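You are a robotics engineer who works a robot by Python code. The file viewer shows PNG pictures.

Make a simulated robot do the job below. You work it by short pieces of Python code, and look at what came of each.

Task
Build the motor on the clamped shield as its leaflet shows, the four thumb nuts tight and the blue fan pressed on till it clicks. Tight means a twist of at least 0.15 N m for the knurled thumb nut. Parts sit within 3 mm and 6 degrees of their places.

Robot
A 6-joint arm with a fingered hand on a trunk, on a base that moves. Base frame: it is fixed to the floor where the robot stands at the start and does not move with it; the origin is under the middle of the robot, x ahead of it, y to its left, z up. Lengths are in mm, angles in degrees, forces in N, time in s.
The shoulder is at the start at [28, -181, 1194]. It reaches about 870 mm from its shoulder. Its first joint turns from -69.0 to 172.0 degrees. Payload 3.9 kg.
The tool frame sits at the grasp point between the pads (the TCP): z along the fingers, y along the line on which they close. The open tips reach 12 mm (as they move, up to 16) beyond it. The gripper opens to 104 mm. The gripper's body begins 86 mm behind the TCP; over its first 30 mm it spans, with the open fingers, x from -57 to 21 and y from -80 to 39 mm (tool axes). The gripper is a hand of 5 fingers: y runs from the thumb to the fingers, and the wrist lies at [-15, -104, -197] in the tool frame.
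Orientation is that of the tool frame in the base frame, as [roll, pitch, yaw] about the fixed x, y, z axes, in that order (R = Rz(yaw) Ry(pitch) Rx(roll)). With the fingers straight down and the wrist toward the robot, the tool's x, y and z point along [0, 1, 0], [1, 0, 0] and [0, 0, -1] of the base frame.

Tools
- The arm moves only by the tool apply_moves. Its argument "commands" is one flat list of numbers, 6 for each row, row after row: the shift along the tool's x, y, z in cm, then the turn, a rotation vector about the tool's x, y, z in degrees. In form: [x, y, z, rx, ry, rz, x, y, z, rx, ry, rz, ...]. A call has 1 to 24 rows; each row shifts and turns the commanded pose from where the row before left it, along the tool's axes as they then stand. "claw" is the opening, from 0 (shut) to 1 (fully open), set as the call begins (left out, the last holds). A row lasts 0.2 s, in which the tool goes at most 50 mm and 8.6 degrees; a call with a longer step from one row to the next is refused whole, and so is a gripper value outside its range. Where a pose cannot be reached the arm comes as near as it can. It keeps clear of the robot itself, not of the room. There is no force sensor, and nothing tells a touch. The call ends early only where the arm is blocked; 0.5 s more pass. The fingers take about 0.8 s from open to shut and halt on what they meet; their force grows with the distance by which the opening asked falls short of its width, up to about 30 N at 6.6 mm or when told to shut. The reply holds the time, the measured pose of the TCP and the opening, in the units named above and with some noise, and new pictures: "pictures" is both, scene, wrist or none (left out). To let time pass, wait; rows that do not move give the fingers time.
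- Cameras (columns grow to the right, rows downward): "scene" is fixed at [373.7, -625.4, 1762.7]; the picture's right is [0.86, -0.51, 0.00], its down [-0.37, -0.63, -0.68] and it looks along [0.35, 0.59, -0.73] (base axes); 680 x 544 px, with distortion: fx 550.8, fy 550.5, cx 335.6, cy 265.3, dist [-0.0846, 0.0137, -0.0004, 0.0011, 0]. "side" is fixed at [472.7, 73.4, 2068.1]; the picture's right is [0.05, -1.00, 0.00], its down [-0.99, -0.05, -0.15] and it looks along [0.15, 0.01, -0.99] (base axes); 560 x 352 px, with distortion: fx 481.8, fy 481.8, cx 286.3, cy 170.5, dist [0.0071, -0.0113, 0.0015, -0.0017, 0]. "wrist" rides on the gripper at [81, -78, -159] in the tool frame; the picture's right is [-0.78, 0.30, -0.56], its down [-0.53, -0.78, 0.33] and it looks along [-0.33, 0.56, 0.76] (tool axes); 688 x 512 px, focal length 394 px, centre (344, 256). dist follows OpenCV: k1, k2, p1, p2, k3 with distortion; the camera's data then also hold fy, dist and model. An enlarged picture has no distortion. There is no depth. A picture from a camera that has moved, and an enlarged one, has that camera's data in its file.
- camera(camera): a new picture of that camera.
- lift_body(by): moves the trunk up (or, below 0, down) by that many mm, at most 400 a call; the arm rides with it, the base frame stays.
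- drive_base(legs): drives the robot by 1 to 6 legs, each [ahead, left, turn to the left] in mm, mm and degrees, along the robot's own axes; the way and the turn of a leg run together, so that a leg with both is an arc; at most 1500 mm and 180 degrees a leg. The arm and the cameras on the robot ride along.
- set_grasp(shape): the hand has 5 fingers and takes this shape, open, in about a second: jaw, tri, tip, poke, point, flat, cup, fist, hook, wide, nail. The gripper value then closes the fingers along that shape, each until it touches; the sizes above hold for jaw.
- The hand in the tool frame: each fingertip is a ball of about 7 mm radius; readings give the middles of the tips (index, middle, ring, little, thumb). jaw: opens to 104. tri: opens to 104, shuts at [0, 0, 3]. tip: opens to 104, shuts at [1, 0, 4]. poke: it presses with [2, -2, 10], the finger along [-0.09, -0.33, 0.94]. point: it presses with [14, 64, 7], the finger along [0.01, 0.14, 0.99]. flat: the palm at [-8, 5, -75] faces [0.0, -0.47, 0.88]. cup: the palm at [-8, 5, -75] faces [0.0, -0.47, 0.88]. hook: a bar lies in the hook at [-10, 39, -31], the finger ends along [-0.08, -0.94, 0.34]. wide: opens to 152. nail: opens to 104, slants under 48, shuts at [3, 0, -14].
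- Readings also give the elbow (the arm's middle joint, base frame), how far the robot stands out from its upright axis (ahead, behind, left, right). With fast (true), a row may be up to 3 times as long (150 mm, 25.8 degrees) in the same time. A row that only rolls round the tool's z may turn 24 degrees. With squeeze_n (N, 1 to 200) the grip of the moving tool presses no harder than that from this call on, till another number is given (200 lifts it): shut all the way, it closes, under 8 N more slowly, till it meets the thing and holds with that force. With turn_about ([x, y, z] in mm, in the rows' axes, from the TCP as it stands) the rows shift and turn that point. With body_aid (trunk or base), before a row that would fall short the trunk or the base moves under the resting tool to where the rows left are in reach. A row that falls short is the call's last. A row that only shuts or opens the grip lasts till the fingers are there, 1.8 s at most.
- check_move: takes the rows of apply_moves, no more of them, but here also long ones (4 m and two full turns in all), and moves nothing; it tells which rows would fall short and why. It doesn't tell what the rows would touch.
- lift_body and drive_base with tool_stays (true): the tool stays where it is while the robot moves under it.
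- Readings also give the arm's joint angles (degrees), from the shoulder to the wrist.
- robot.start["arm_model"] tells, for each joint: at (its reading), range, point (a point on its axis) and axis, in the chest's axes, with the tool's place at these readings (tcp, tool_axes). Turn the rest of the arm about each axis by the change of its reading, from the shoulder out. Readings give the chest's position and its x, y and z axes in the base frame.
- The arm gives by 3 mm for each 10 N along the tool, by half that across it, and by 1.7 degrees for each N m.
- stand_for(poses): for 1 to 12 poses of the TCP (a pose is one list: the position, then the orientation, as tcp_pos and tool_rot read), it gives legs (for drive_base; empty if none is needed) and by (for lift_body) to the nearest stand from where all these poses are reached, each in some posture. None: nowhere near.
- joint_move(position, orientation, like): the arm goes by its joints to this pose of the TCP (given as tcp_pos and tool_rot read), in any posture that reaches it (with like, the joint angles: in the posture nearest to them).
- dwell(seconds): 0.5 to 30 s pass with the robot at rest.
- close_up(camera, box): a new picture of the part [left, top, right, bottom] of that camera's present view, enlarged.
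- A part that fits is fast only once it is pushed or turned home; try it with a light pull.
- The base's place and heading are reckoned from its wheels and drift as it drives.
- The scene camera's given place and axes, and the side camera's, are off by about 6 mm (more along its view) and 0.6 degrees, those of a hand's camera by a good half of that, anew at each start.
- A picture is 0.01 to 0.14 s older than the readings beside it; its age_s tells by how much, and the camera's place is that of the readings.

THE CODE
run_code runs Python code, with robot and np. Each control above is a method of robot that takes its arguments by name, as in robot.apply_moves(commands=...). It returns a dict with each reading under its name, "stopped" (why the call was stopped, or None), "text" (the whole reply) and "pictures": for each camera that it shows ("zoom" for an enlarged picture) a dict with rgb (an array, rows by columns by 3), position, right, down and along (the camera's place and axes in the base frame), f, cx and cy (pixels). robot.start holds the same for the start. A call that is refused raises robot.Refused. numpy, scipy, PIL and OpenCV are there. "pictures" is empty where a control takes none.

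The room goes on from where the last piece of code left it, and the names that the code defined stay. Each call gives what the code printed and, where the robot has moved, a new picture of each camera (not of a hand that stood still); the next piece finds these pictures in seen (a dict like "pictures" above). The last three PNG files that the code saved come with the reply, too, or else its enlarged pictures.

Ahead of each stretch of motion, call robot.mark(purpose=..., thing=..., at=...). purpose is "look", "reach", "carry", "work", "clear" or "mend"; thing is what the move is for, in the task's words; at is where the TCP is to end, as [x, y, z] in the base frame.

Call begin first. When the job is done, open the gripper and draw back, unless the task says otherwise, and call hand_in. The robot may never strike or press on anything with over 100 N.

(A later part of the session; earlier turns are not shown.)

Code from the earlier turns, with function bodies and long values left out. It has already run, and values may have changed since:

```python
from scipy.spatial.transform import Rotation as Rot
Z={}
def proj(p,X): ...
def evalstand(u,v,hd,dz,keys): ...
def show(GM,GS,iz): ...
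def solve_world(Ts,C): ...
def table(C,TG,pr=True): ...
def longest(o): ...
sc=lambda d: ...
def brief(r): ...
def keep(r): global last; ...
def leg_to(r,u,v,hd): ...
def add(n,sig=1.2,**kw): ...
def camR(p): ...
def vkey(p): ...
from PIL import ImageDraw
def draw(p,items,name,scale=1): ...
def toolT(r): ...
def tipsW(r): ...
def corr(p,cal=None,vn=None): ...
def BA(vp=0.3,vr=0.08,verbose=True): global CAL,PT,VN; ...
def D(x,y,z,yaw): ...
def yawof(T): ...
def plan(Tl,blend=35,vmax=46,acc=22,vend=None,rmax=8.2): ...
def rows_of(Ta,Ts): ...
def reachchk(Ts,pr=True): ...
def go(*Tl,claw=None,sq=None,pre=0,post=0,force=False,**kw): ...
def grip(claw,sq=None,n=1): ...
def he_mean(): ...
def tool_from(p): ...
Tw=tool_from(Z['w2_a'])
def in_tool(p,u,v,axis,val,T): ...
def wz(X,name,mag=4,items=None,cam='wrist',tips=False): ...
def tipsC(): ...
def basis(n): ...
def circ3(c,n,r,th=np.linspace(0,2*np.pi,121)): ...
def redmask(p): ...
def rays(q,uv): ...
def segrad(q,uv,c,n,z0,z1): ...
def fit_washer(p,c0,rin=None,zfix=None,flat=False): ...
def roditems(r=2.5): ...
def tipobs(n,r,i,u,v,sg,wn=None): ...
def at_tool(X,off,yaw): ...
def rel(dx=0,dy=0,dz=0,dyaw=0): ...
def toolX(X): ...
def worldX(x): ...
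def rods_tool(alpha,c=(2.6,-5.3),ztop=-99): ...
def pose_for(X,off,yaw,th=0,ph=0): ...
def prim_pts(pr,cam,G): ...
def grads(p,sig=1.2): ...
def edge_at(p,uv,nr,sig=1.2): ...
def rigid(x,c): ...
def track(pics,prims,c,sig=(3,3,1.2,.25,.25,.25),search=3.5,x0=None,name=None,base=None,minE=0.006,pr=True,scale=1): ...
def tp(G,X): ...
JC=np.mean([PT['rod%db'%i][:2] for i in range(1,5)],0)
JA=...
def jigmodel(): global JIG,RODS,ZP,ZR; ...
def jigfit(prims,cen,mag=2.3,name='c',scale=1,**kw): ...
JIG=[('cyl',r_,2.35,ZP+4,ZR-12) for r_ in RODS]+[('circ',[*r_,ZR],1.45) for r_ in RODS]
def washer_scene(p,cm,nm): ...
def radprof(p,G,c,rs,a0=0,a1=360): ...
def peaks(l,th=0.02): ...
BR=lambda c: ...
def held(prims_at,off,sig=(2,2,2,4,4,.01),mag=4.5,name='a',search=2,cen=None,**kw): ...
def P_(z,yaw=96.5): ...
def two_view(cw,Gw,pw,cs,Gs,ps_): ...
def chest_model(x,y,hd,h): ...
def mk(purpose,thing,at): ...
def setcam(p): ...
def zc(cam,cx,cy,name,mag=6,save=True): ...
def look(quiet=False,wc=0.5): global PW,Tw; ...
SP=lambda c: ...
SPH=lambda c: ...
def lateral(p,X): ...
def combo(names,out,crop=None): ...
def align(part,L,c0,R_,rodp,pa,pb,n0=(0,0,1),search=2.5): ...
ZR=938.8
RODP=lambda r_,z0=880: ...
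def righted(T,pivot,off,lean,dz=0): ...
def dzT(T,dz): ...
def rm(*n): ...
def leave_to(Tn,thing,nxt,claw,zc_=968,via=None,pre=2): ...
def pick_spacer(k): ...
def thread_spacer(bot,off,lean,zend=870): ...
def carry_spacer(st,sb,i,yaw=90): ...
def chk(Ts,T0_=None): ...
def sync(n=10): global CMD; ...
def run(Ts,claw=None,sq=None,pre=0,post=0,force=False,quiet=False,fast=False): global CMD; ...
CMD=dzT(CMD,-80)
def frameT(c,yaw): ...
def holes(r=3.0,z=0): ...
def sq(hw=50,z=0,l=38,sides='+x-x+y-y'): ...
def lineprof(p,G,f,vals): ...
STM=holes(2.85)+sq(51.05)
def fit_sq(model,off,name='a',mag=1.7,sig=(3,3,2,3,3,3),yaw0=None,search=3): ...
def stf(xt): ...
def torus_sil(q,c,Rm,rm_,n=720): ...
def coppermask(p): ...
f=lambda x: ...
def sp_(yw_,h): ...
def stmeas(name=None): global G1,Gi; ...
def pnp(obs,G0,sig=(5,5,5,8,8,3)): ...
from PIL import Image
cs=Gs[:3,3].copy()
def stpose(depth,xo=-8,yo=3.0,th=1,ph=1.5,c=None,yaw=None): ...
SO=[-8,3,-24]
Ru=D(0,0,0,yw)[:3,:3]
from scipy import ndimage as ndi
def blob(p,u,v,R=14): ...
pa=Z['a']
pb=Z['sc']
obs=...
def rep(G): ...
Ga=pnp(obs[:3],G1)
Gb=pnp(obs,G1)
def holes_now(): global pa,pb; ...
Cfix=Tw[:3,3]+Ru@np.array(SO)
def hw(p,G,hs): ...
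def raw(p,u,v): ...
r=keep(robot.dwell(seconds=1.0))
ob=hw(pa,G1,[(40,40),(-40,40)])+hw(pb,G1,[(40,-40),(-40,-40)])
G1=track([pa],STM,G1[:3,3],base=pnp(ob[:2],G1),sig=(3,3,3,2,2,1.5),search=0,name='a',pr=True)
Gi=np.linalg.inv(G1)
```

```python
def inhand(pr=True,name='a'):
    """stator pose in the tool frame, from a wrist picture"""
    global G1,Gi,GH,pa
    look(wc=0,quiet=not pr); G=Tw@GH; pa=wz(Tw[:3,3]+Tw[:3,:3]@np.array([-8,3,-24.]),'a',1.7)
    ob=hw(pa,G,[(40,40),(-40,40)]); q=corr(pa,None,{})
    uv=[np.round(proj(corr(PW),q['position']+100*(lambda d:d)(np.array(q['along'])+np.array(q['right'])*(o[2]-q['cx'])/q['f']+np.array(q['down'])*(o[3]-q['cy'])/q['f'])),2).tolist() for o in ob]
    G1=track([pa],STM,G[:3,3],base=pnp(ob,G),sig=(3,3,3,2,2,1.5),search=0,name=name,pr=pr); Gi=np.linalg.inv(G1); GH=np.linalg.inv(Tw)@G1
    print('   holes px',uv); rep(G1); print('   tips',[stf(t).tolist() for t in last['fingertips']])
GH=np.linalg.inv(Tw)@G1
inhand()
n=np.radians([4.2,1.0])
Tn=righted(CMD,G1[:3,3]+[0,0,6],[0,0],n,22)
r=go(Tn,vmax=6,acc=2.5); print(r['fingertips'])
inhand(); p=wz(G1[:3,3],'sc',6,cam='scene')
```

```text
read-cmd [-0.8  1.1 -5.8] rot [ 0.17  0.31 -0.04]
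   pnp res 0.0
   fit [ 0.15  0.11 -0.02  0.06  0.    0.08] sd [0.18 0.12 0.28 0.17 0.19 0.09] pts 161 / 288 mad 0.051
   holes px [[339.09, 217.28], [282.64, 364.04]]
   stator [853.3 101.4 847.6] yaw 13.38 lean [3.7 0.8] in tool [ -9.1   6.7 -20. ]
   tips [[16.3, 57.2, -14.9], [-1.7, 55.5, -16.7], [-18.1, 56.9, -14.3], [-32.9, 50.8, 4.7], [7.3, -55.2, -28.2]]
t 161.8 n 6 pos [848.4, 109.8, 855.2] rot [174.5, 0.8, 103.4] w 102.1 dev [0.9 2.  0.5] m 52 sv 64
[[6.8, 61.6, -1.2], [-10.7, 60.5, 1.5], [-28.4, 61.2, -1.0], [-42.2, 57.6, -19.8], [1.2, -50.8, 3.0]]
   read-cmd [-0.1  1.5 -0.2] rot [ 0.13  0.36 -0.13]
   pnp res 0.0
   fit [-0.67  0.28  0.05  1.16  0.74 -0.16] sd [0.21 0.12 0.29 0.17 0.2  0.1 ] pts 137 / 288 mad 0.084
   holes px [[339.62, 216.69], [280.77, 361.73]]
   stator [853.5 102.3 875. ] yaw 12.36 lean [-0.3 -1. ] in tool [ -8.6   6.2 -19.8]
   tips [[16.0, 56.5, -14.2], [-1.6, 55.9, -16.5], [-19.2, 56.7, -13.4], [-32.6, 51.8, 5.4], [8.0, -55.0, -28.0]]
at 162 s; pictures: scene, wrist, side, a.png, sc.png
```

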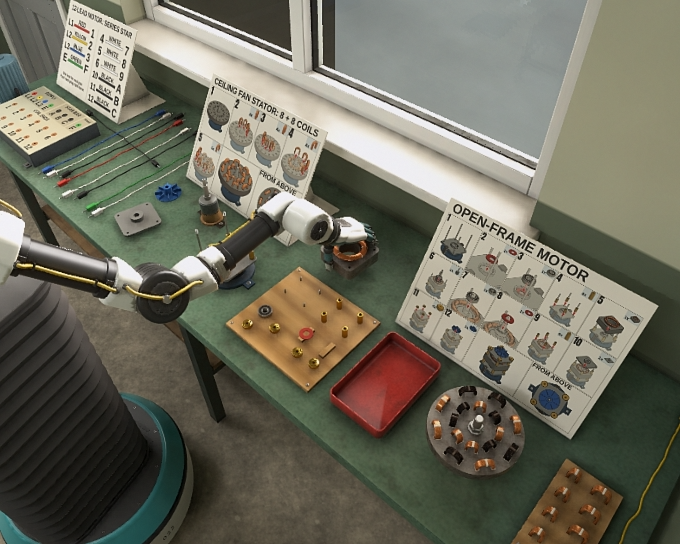

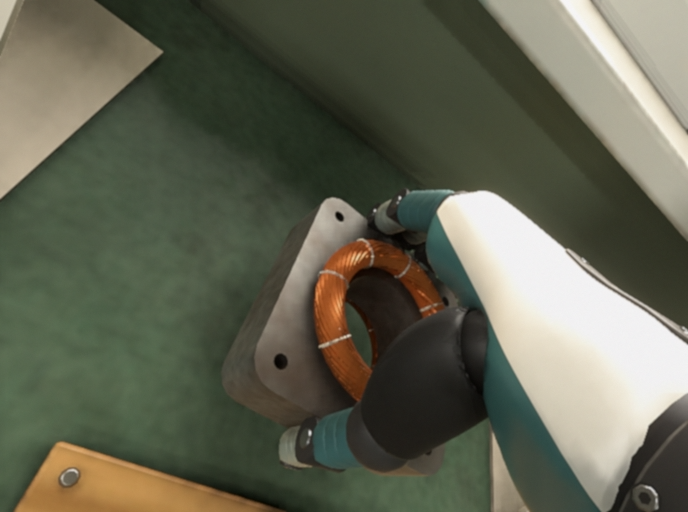

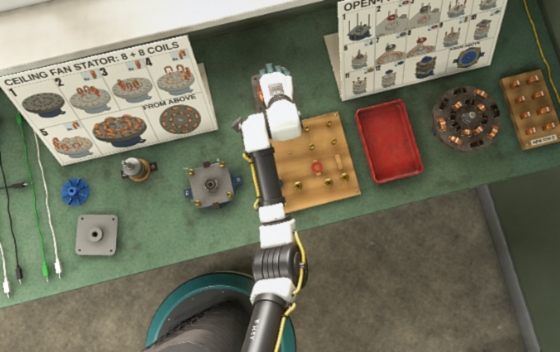

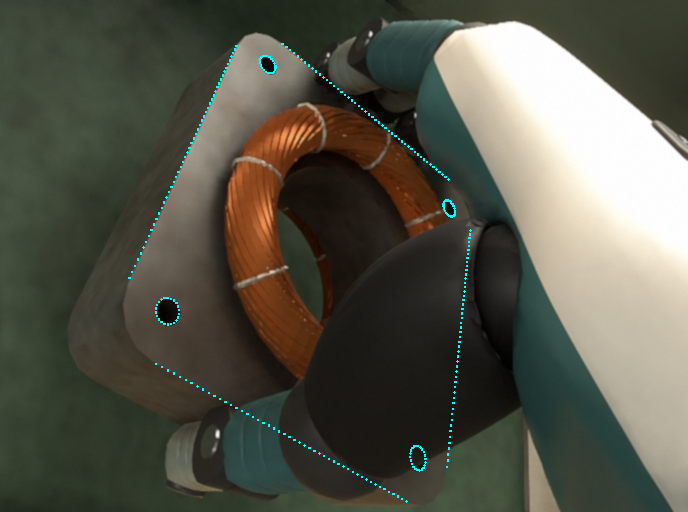

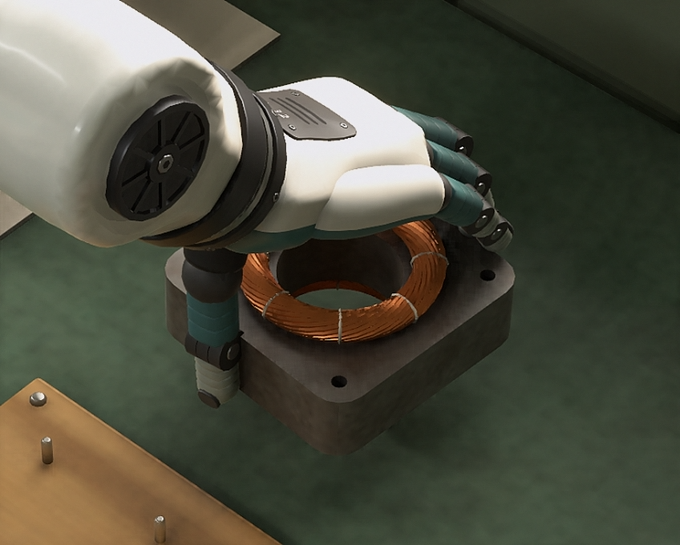

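```python
def stgoal(G,c,yaw,lean=None):
    """command that takes the stator from pose G to upright at c, yaw"""
    Gt=frameT(np.array(c,float),yaw); return Gt@np.linalg.inv(G)@CMD
Te=stgoal(G1,[JC[0],JC[1],990],JA)
print(Te[:3,3],Rot.from_matrix(Te[:3,:3]).as_euler('xyz',degrees=True))
d=Te[:3,3]-CMD[:3,3]
m1=CMD.copy(); m1[:3,3]+=[d[0]*0.05,d[1]*0.05,45]
m2=Te.copy(); m2[:2,3]-=d[:2]*0.55; m2[2,3]+=3
Ts=plan([CMD,m1,m2,Te],blend=[30,40],vmax=24,acc=4.5)
for T in Ts: print((T@np.linalg.inv(CMD)@G1)[:3,3].round(0), np.linalg.norm((T@np.linalg.inv(CMD)@G1)[:2,3]-JC).round())
print(reachchk(Ts,False))
```

```text
[604.17 256.97 969.7 ] [174.71   1.9  107.64]
[853. 103. 878.] 284.0
[851. 104. 885.] 282.0
[847. 106. 897.] 278.0
[841. 110. 911.] 271.0
[830. 117. 927.] 257.0
[813. 127. 941.] 238.0
[796. 138. 954.] 218.0
[779. 149. 967.] 198.0
[762. 159. 979.] 177.0
[743. 171. 987.] 155.0
[723. 183. 992.] 132.0
[703. 196. 992.] 108.0
[682. 208. 992.] 84.0
[662. 221. 991.] 60.0
[644. 232. 991.] 39.0
[630. 240. 990.] 23.0
[620. 247. 990.] 11.0
[613. 251. 990.] 3.0
[611. 252. 990.] 0.0
(np.float64(15.845984003231138), np.float64(58.733221120588524))
at 162 s; pictures: none, as the robot has not moved
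```

```python
r=run(Ts); print(r['fingertips'],r['joint angles'])
inhand(); pb=wz([JC[0],JC[1],950],'sc',6,cam='scene'); p=wz([JC[0],JC[1],950],'sd',5,cam='side')
```

```text
t 166.0 n 19 pos [603.6, 258.5, 971.5] rot [174.8, 1.9, 107.3] w 101.1 dev [-0.6  1.5  1.8] m 16 sv 59
[[7.4, 61.8, 0.2], [-10.1, 60.5, 1.6], [-27.2, 60.1, 0.0], [-42.2, 57.6, -19.8], [0.1, -51.6, 2.9]] [14.6, 6.0, 0.0, 127.8, -3.8, -99.5, 9.3]
   read-cmd [0.2 1.4 1.2] rot [-0.    0.13 -0.35]
   pnp res 0.0
   fit [ 0.51 -0.16 -0.29 -0.29 -0.43  0.18] sd [0.36 0.13 0.45 0.2  0.28 0.14] pts 115 / 288 mad 0.109
   holes px [[337.5, 218.41], [280.03, 363.1]]
   stator [611.  251.8 990.7] yaw 16.56 lean [-0.1  1.4] in tool [ -8.9   6.2 -19.1]
   tips [[16.9, 57.0, -14.1], [-0.7, 56.0, -15.4], [-17.7, 55.7, -13.7], [-32.6, 51.5, 5.9], [8.0, -55.5, -27.5]]
at 166 s; pictures: scene, wrist, side, a.png, sc.png, sd.png
```

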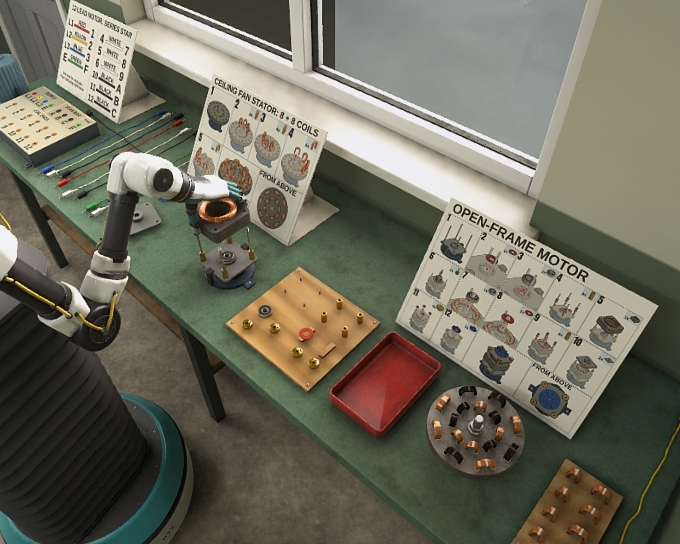

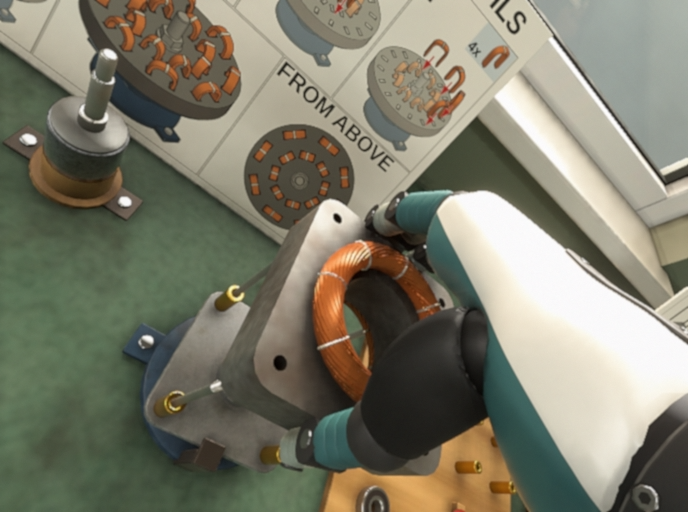

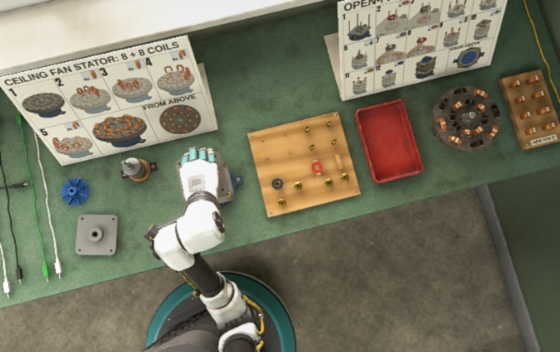

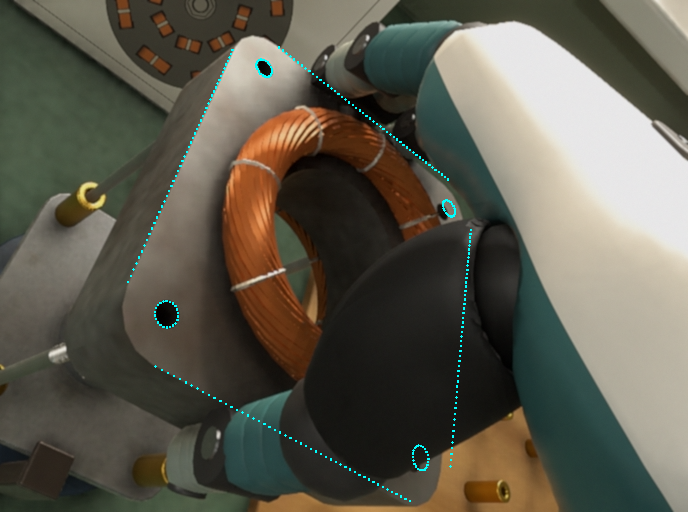

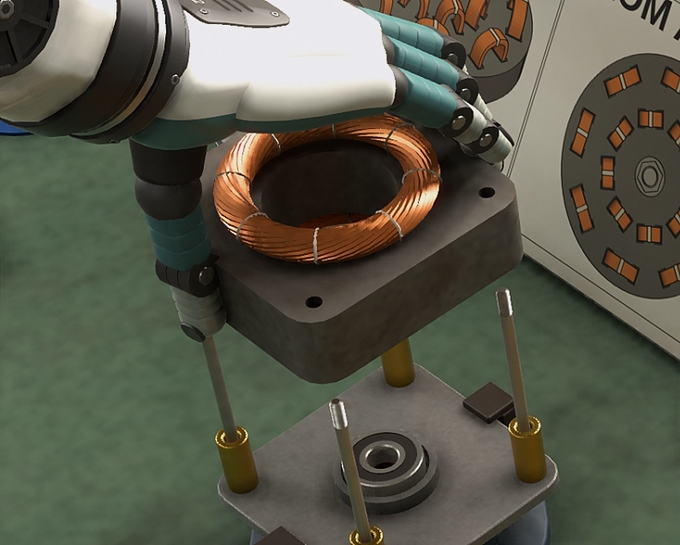

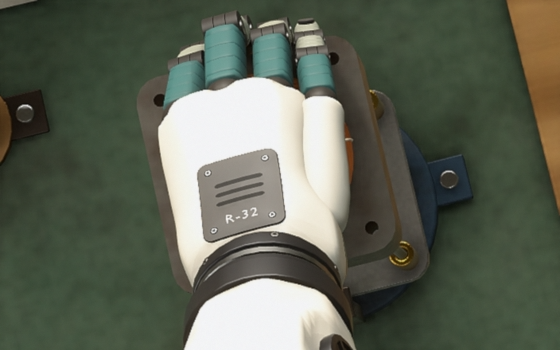

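```python
def overlay(p,Gs_,name,Gj=np.eye(4),scale=2,TH=34):
    q=corr(p,None,{}); im=Image.fromarray(p['rgb']); im=im.resize((im.width*scale,im.height*scale),Image.BICUBIC); d=ImageDraw.Draw(im)
    def dots(P,col):
        for a in proj(q,P)*scale: d.ellipse([a[0]-1,a[1]-1,a[0]+.5,a[1]+.5],fill=col)
    for a in JIG: dots(prim_pts(a,q['position'],Gj)[0],'red')
    pr=list(STM)+[('seg',[a[1][0],a[1][1],-TH],[a[2][0],a[2][1],-TH]) for a in STM[4:]]+[('cyl',[sx*40.05,sy*40.05],11,-TH+2,-2) for sx in (-1,1) for sy in (-1,1)]
    for a in pr: dots(prim_pts(a,q['position'],Gs_)[0],'cyan')
    im.save(name+'.png')
pw=wz([JC[0]-20,JC[1]+15,960],'a',1.8); ps=wz([JC[0]+2,JC[1]-10,955],'sc',6,cam='scene'); pd=wz([JC[0],JC[1],975],'sd',6,cam='side')
overlay(pw,G1,'a'); overlay(ps,G1,'sc'); overlay(pd,G1,'sd')
```

```text
at 166 s; pictures: a.png, sc.png, sd.png
```

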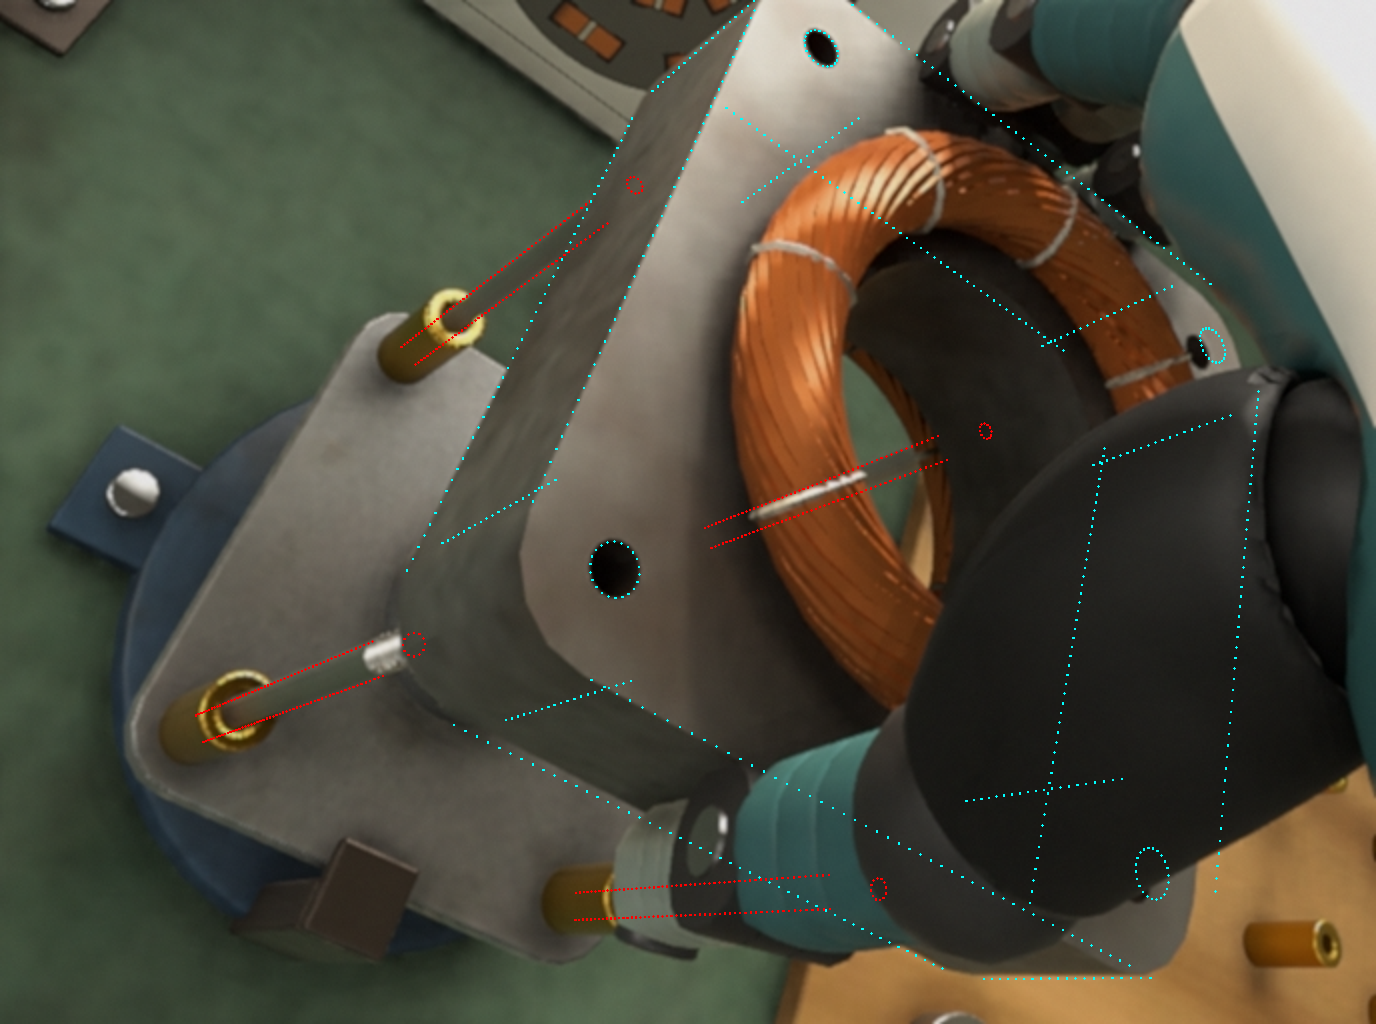

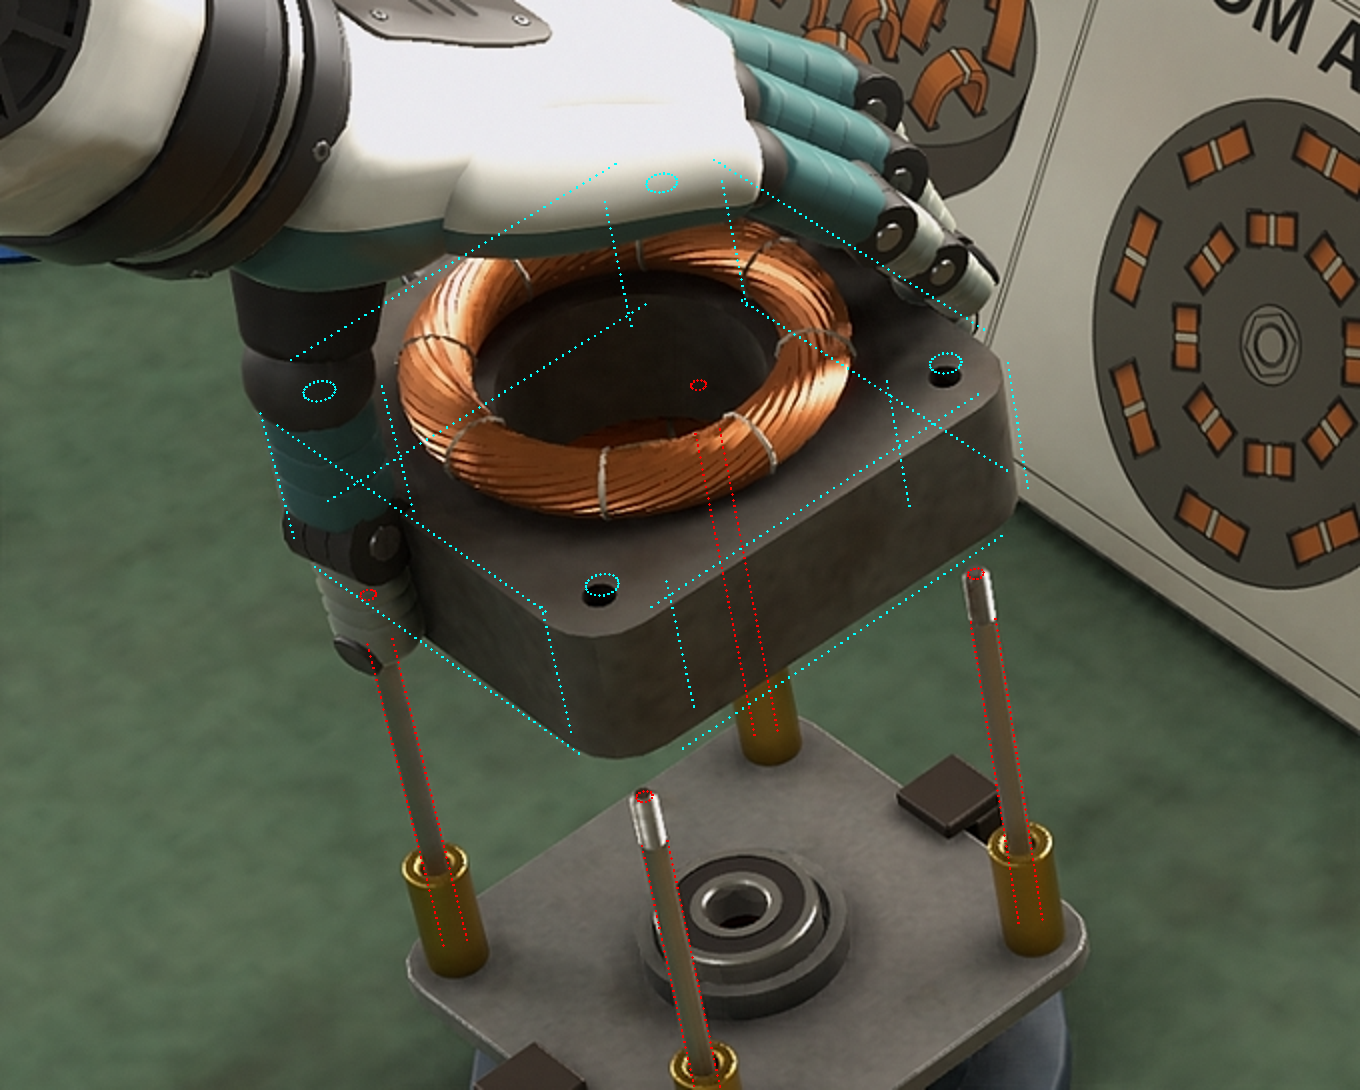

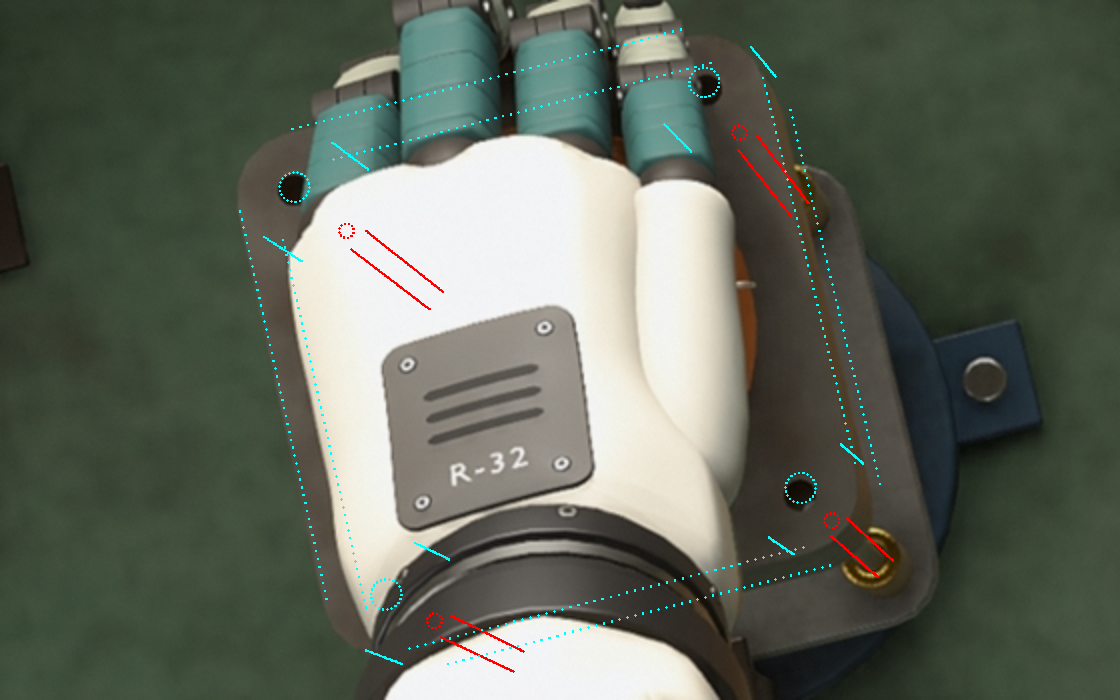

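```python
def holefit(views,G0,pr=True):
    obs=[]
    for p,hs in views:
        for h,uv in hs:
            if uv is None:
                a=proj(corr(p,None,{}),tp(G0,[h[0],h[1],0])); u,v,n=blob(p,a[0],a[1],22 if p['cam']=='wrist' else 12)
            else: u,v=uv
            obs.append((p,[h[0],h[1],0],u,v))
    G=pnp(obs,G0)
    if pr:
        for p,X,u,v in obs: print('     ',p['cam'],X[:2],round(u,1),round(v,1),(proj(corr(p,None,{}),tp(G,X))-[u,v]).round(1))
    return G
Gf=holefit([(pw,[((40,40),None),((-40,40),None),((40,-40),(598.5,176))]),(ps,[((40,-40),None),((-40,-40),None)]),(pd,[((40,40),(146,93.5)),((40,-40),(353,43)),((-40,-40),None)])],G1); rep(Gf)
Gj_s=track([ps],[JIG[1],JIG[2],JIG[5],JIG[6]],[*JC,930],sig=(2,2,1,.1,.1,.1),search=0)
Gj_w=track([pw],[('cyl',RODS[0],2.35,875,920,1.0),('cyl',RODS[3],2.35,875,925,1.0),('cyl',RODS[1],2.35,900,920,1.0)],[*JC,930],sig=(2,2,.1,.2,.2,.3),search=0)
overlay(pw,Gf,'a',Gj_w,TH=30); overlay(ps,Gf,'sc',Gj_s,TH=30); overlay(pd,Gf,'sd',TH=30)
```

```text
pnp res 1.2
      wrist [40, 40] 410.6 24.0 [-0.1 -0.5]
      wrist [-40, 40] 307.1 284.5 [-0.2 -0.6]
      wrist [40, -40] 598.5 176 [0.1 0.3]
      scene [40, -40] 471.9 188.4 [ 0.3 -0.4]
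      scene [-40, -40] 299.7 297.6 [ 0.4 -0.1]
      side [40, 40] 146 93.5 [0.5 0.8]
      side [40, -40] 353 43 [-0.2  1.2]
      side [-40, -40] 399.2 247.0 [ 0.8 -0.5]
   stator [610.5 252.1 989.7] yaw 16.38 lean [ 0.8 -0.8] in tool [ -8.4   5.7 -18.2]
   fit [ 0.11  0.87  0.21 -0.   -0.02  0.  ] sd [0.29 0.86 0.82 0.1  0.09 0.09] pts 59 / 217 mad 0.326
   fit [ 0.99 -0.34  0.    0.06 -0.03 -0.08] sd [0.41 0.17 0.1  0.17 0.19 0.1 ] pts 98 / 230 mad 0.151
at 166 s; pictures: a.png, sc.png, sd.png
```

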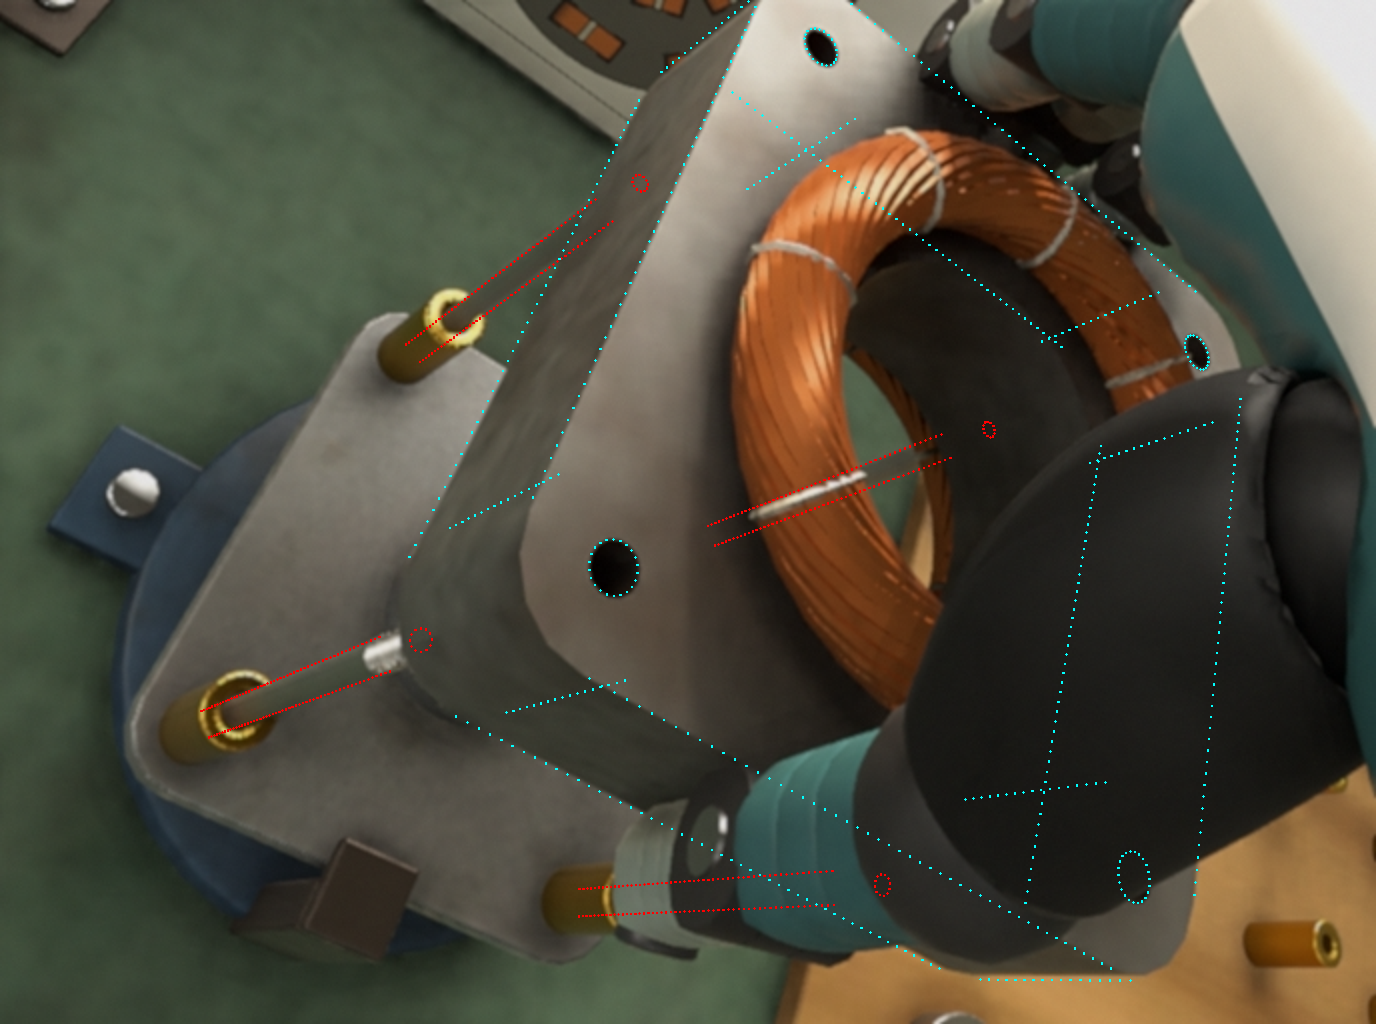

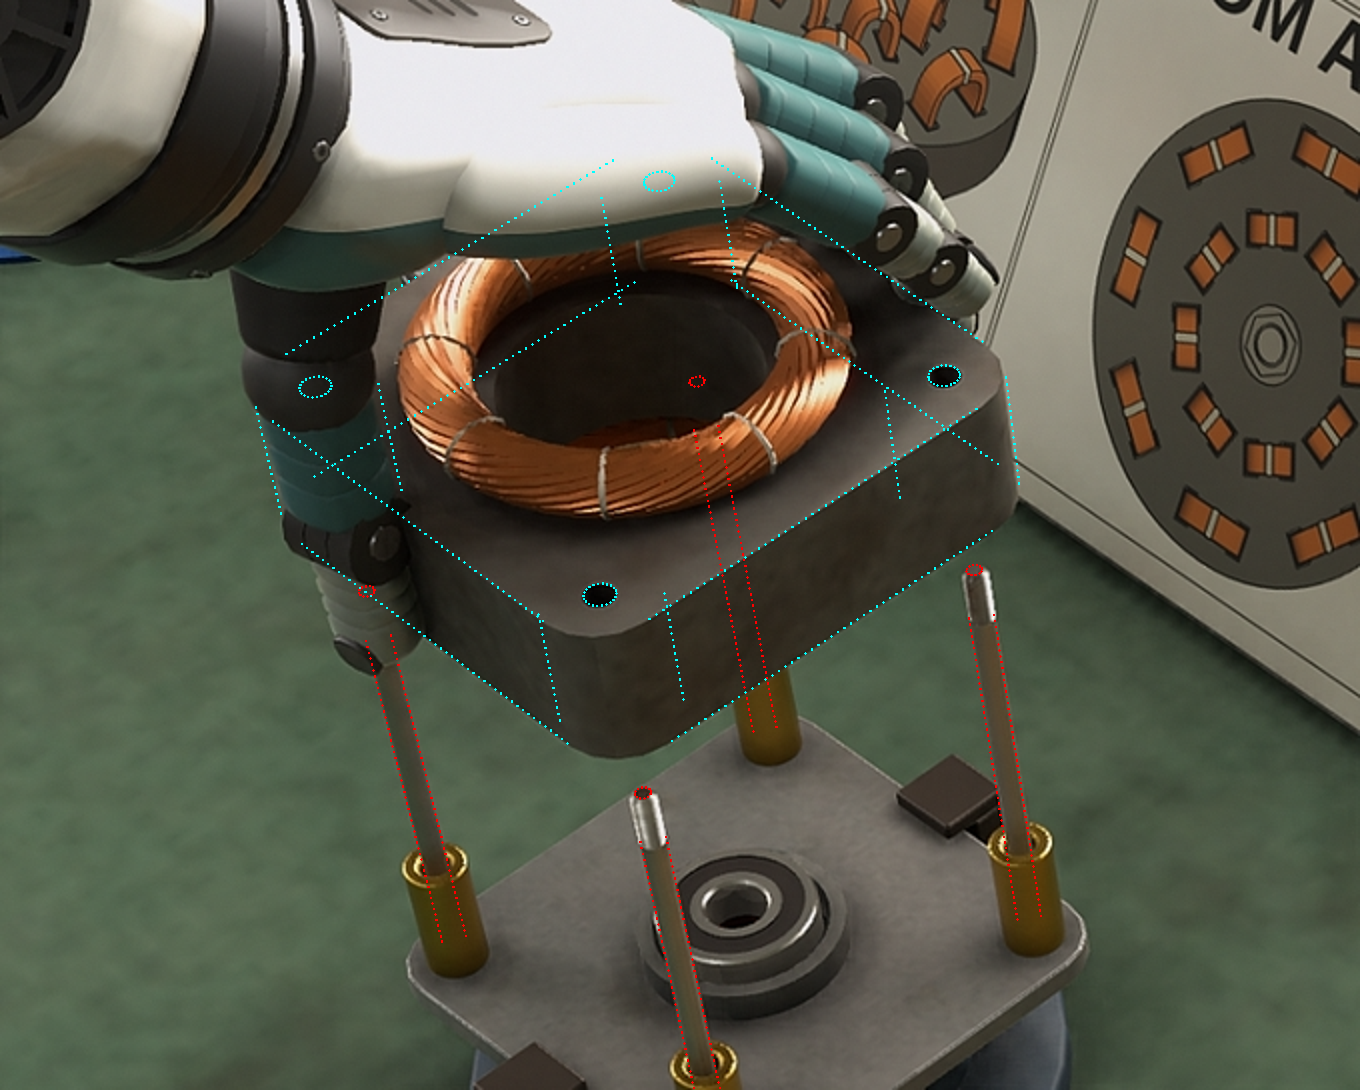

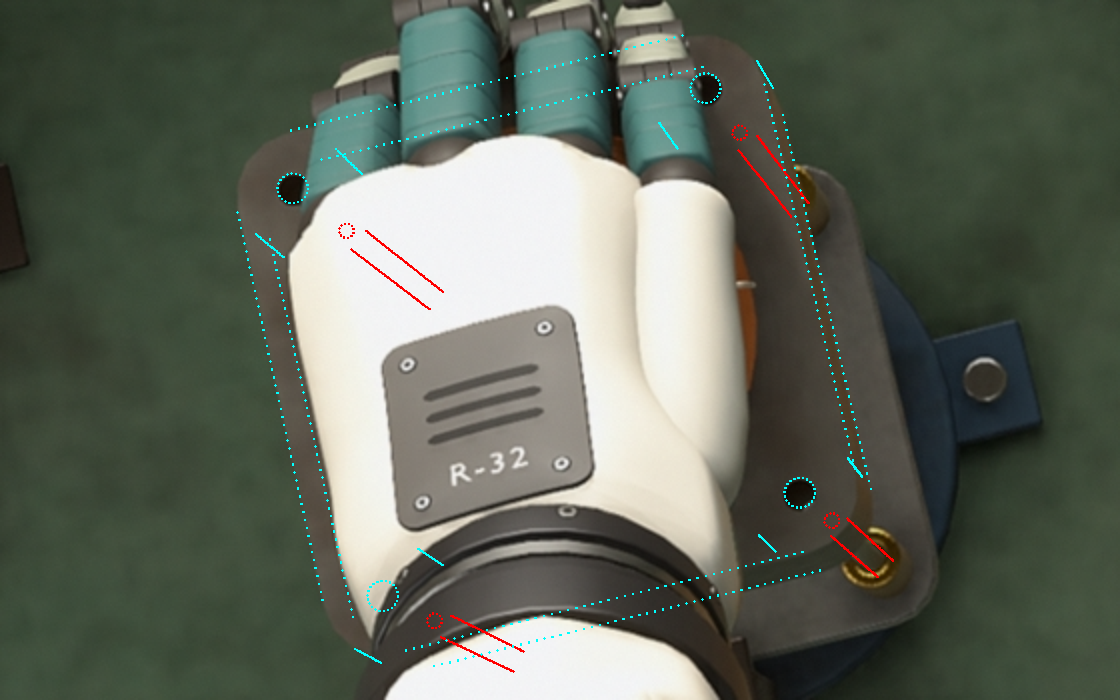

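```python
THK=30.5
JCt=np.array([JC[0]+0.15,JC[1]])
GH=np.linalg.inv(Tw)@Gf; G1=Gf
Te=stgoal(Gf,[*JCt,ZR+THK+3],JA)
Gpred=Te@np.linalg.inv(CMD)@Gf
r=go(Te,vmax=8,acc=4); print(r['fingertips'])
def st3(G0,use_w3=True):
    global pw,ps,pd
    look(wc=0); c=G0[:3,3]
    pw=wz(c+[-8,10,-15],'a',1.7); ps=wz(c+[2,-10,-25],'sc',6,cam='scene'); pd=wz(c+[0,0,-10],'sd',6,cam='side')
    G=holefit([(pw,[((40,40),None),((-40,40),None)]),(ps,[((40,-40),None),((-40,-40),None)]),(pd,[((-40,-40),None)])],G0); rep(G)
    print('   bottom off axis',(tp(G,[0,0,-THK])[:2]-JC).round(2),'z',tp(G,[0,0,-THK])[2].round(1))
    overlay(pw,G,'a',TH=THK); overlay(ps,G,'sc',TH=THK); overlay(pd,G,'sd',TH=THK); return G
Gf=st3(Gpred)
```

```text
t 167.1 n 4 pos [604.0, 257.4, 951.8] rot [174.5, 2.7, 107.8] w 101.1 dev [-0.8  0.5 -0.3] m 16 sv 59
[[7.4, 61.8, 0.2], [-10.1, 60.5, 1.6], [-27.2, 60.1, 0.0], [-42.2, 57.6, -19.8], [0.1, -51.6, 2.9]]
   read-cmd [-0.8  0.9  0.3] rot [ 0.11  0.4  -0.01]
   pnp res 0.8
      wrist [40, 40] 342.1 69.9 [-0.2  0. ]
      wrist [-40, 40] 244.3 315.8 [ 0.1 -0.4]
      scene [40, -40] 474.6 207.7 [-0.4 -0.2]
      scene [-40, -40] 305.6 319.4 [0.1 0. ]
      side [-40, -40] 401.8 246.7 [0.8 0.3]
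   stator [610.3 251.7 971.4] yaw 16.91 lean [-0.   0.6] in tool [ -8.7   6.  -18.1]
   bottom off axis [-0.33 -0.95] z 940.9
at 167 s; pictures: scene, wrist, side, a.png, sc.png, sd.png
```

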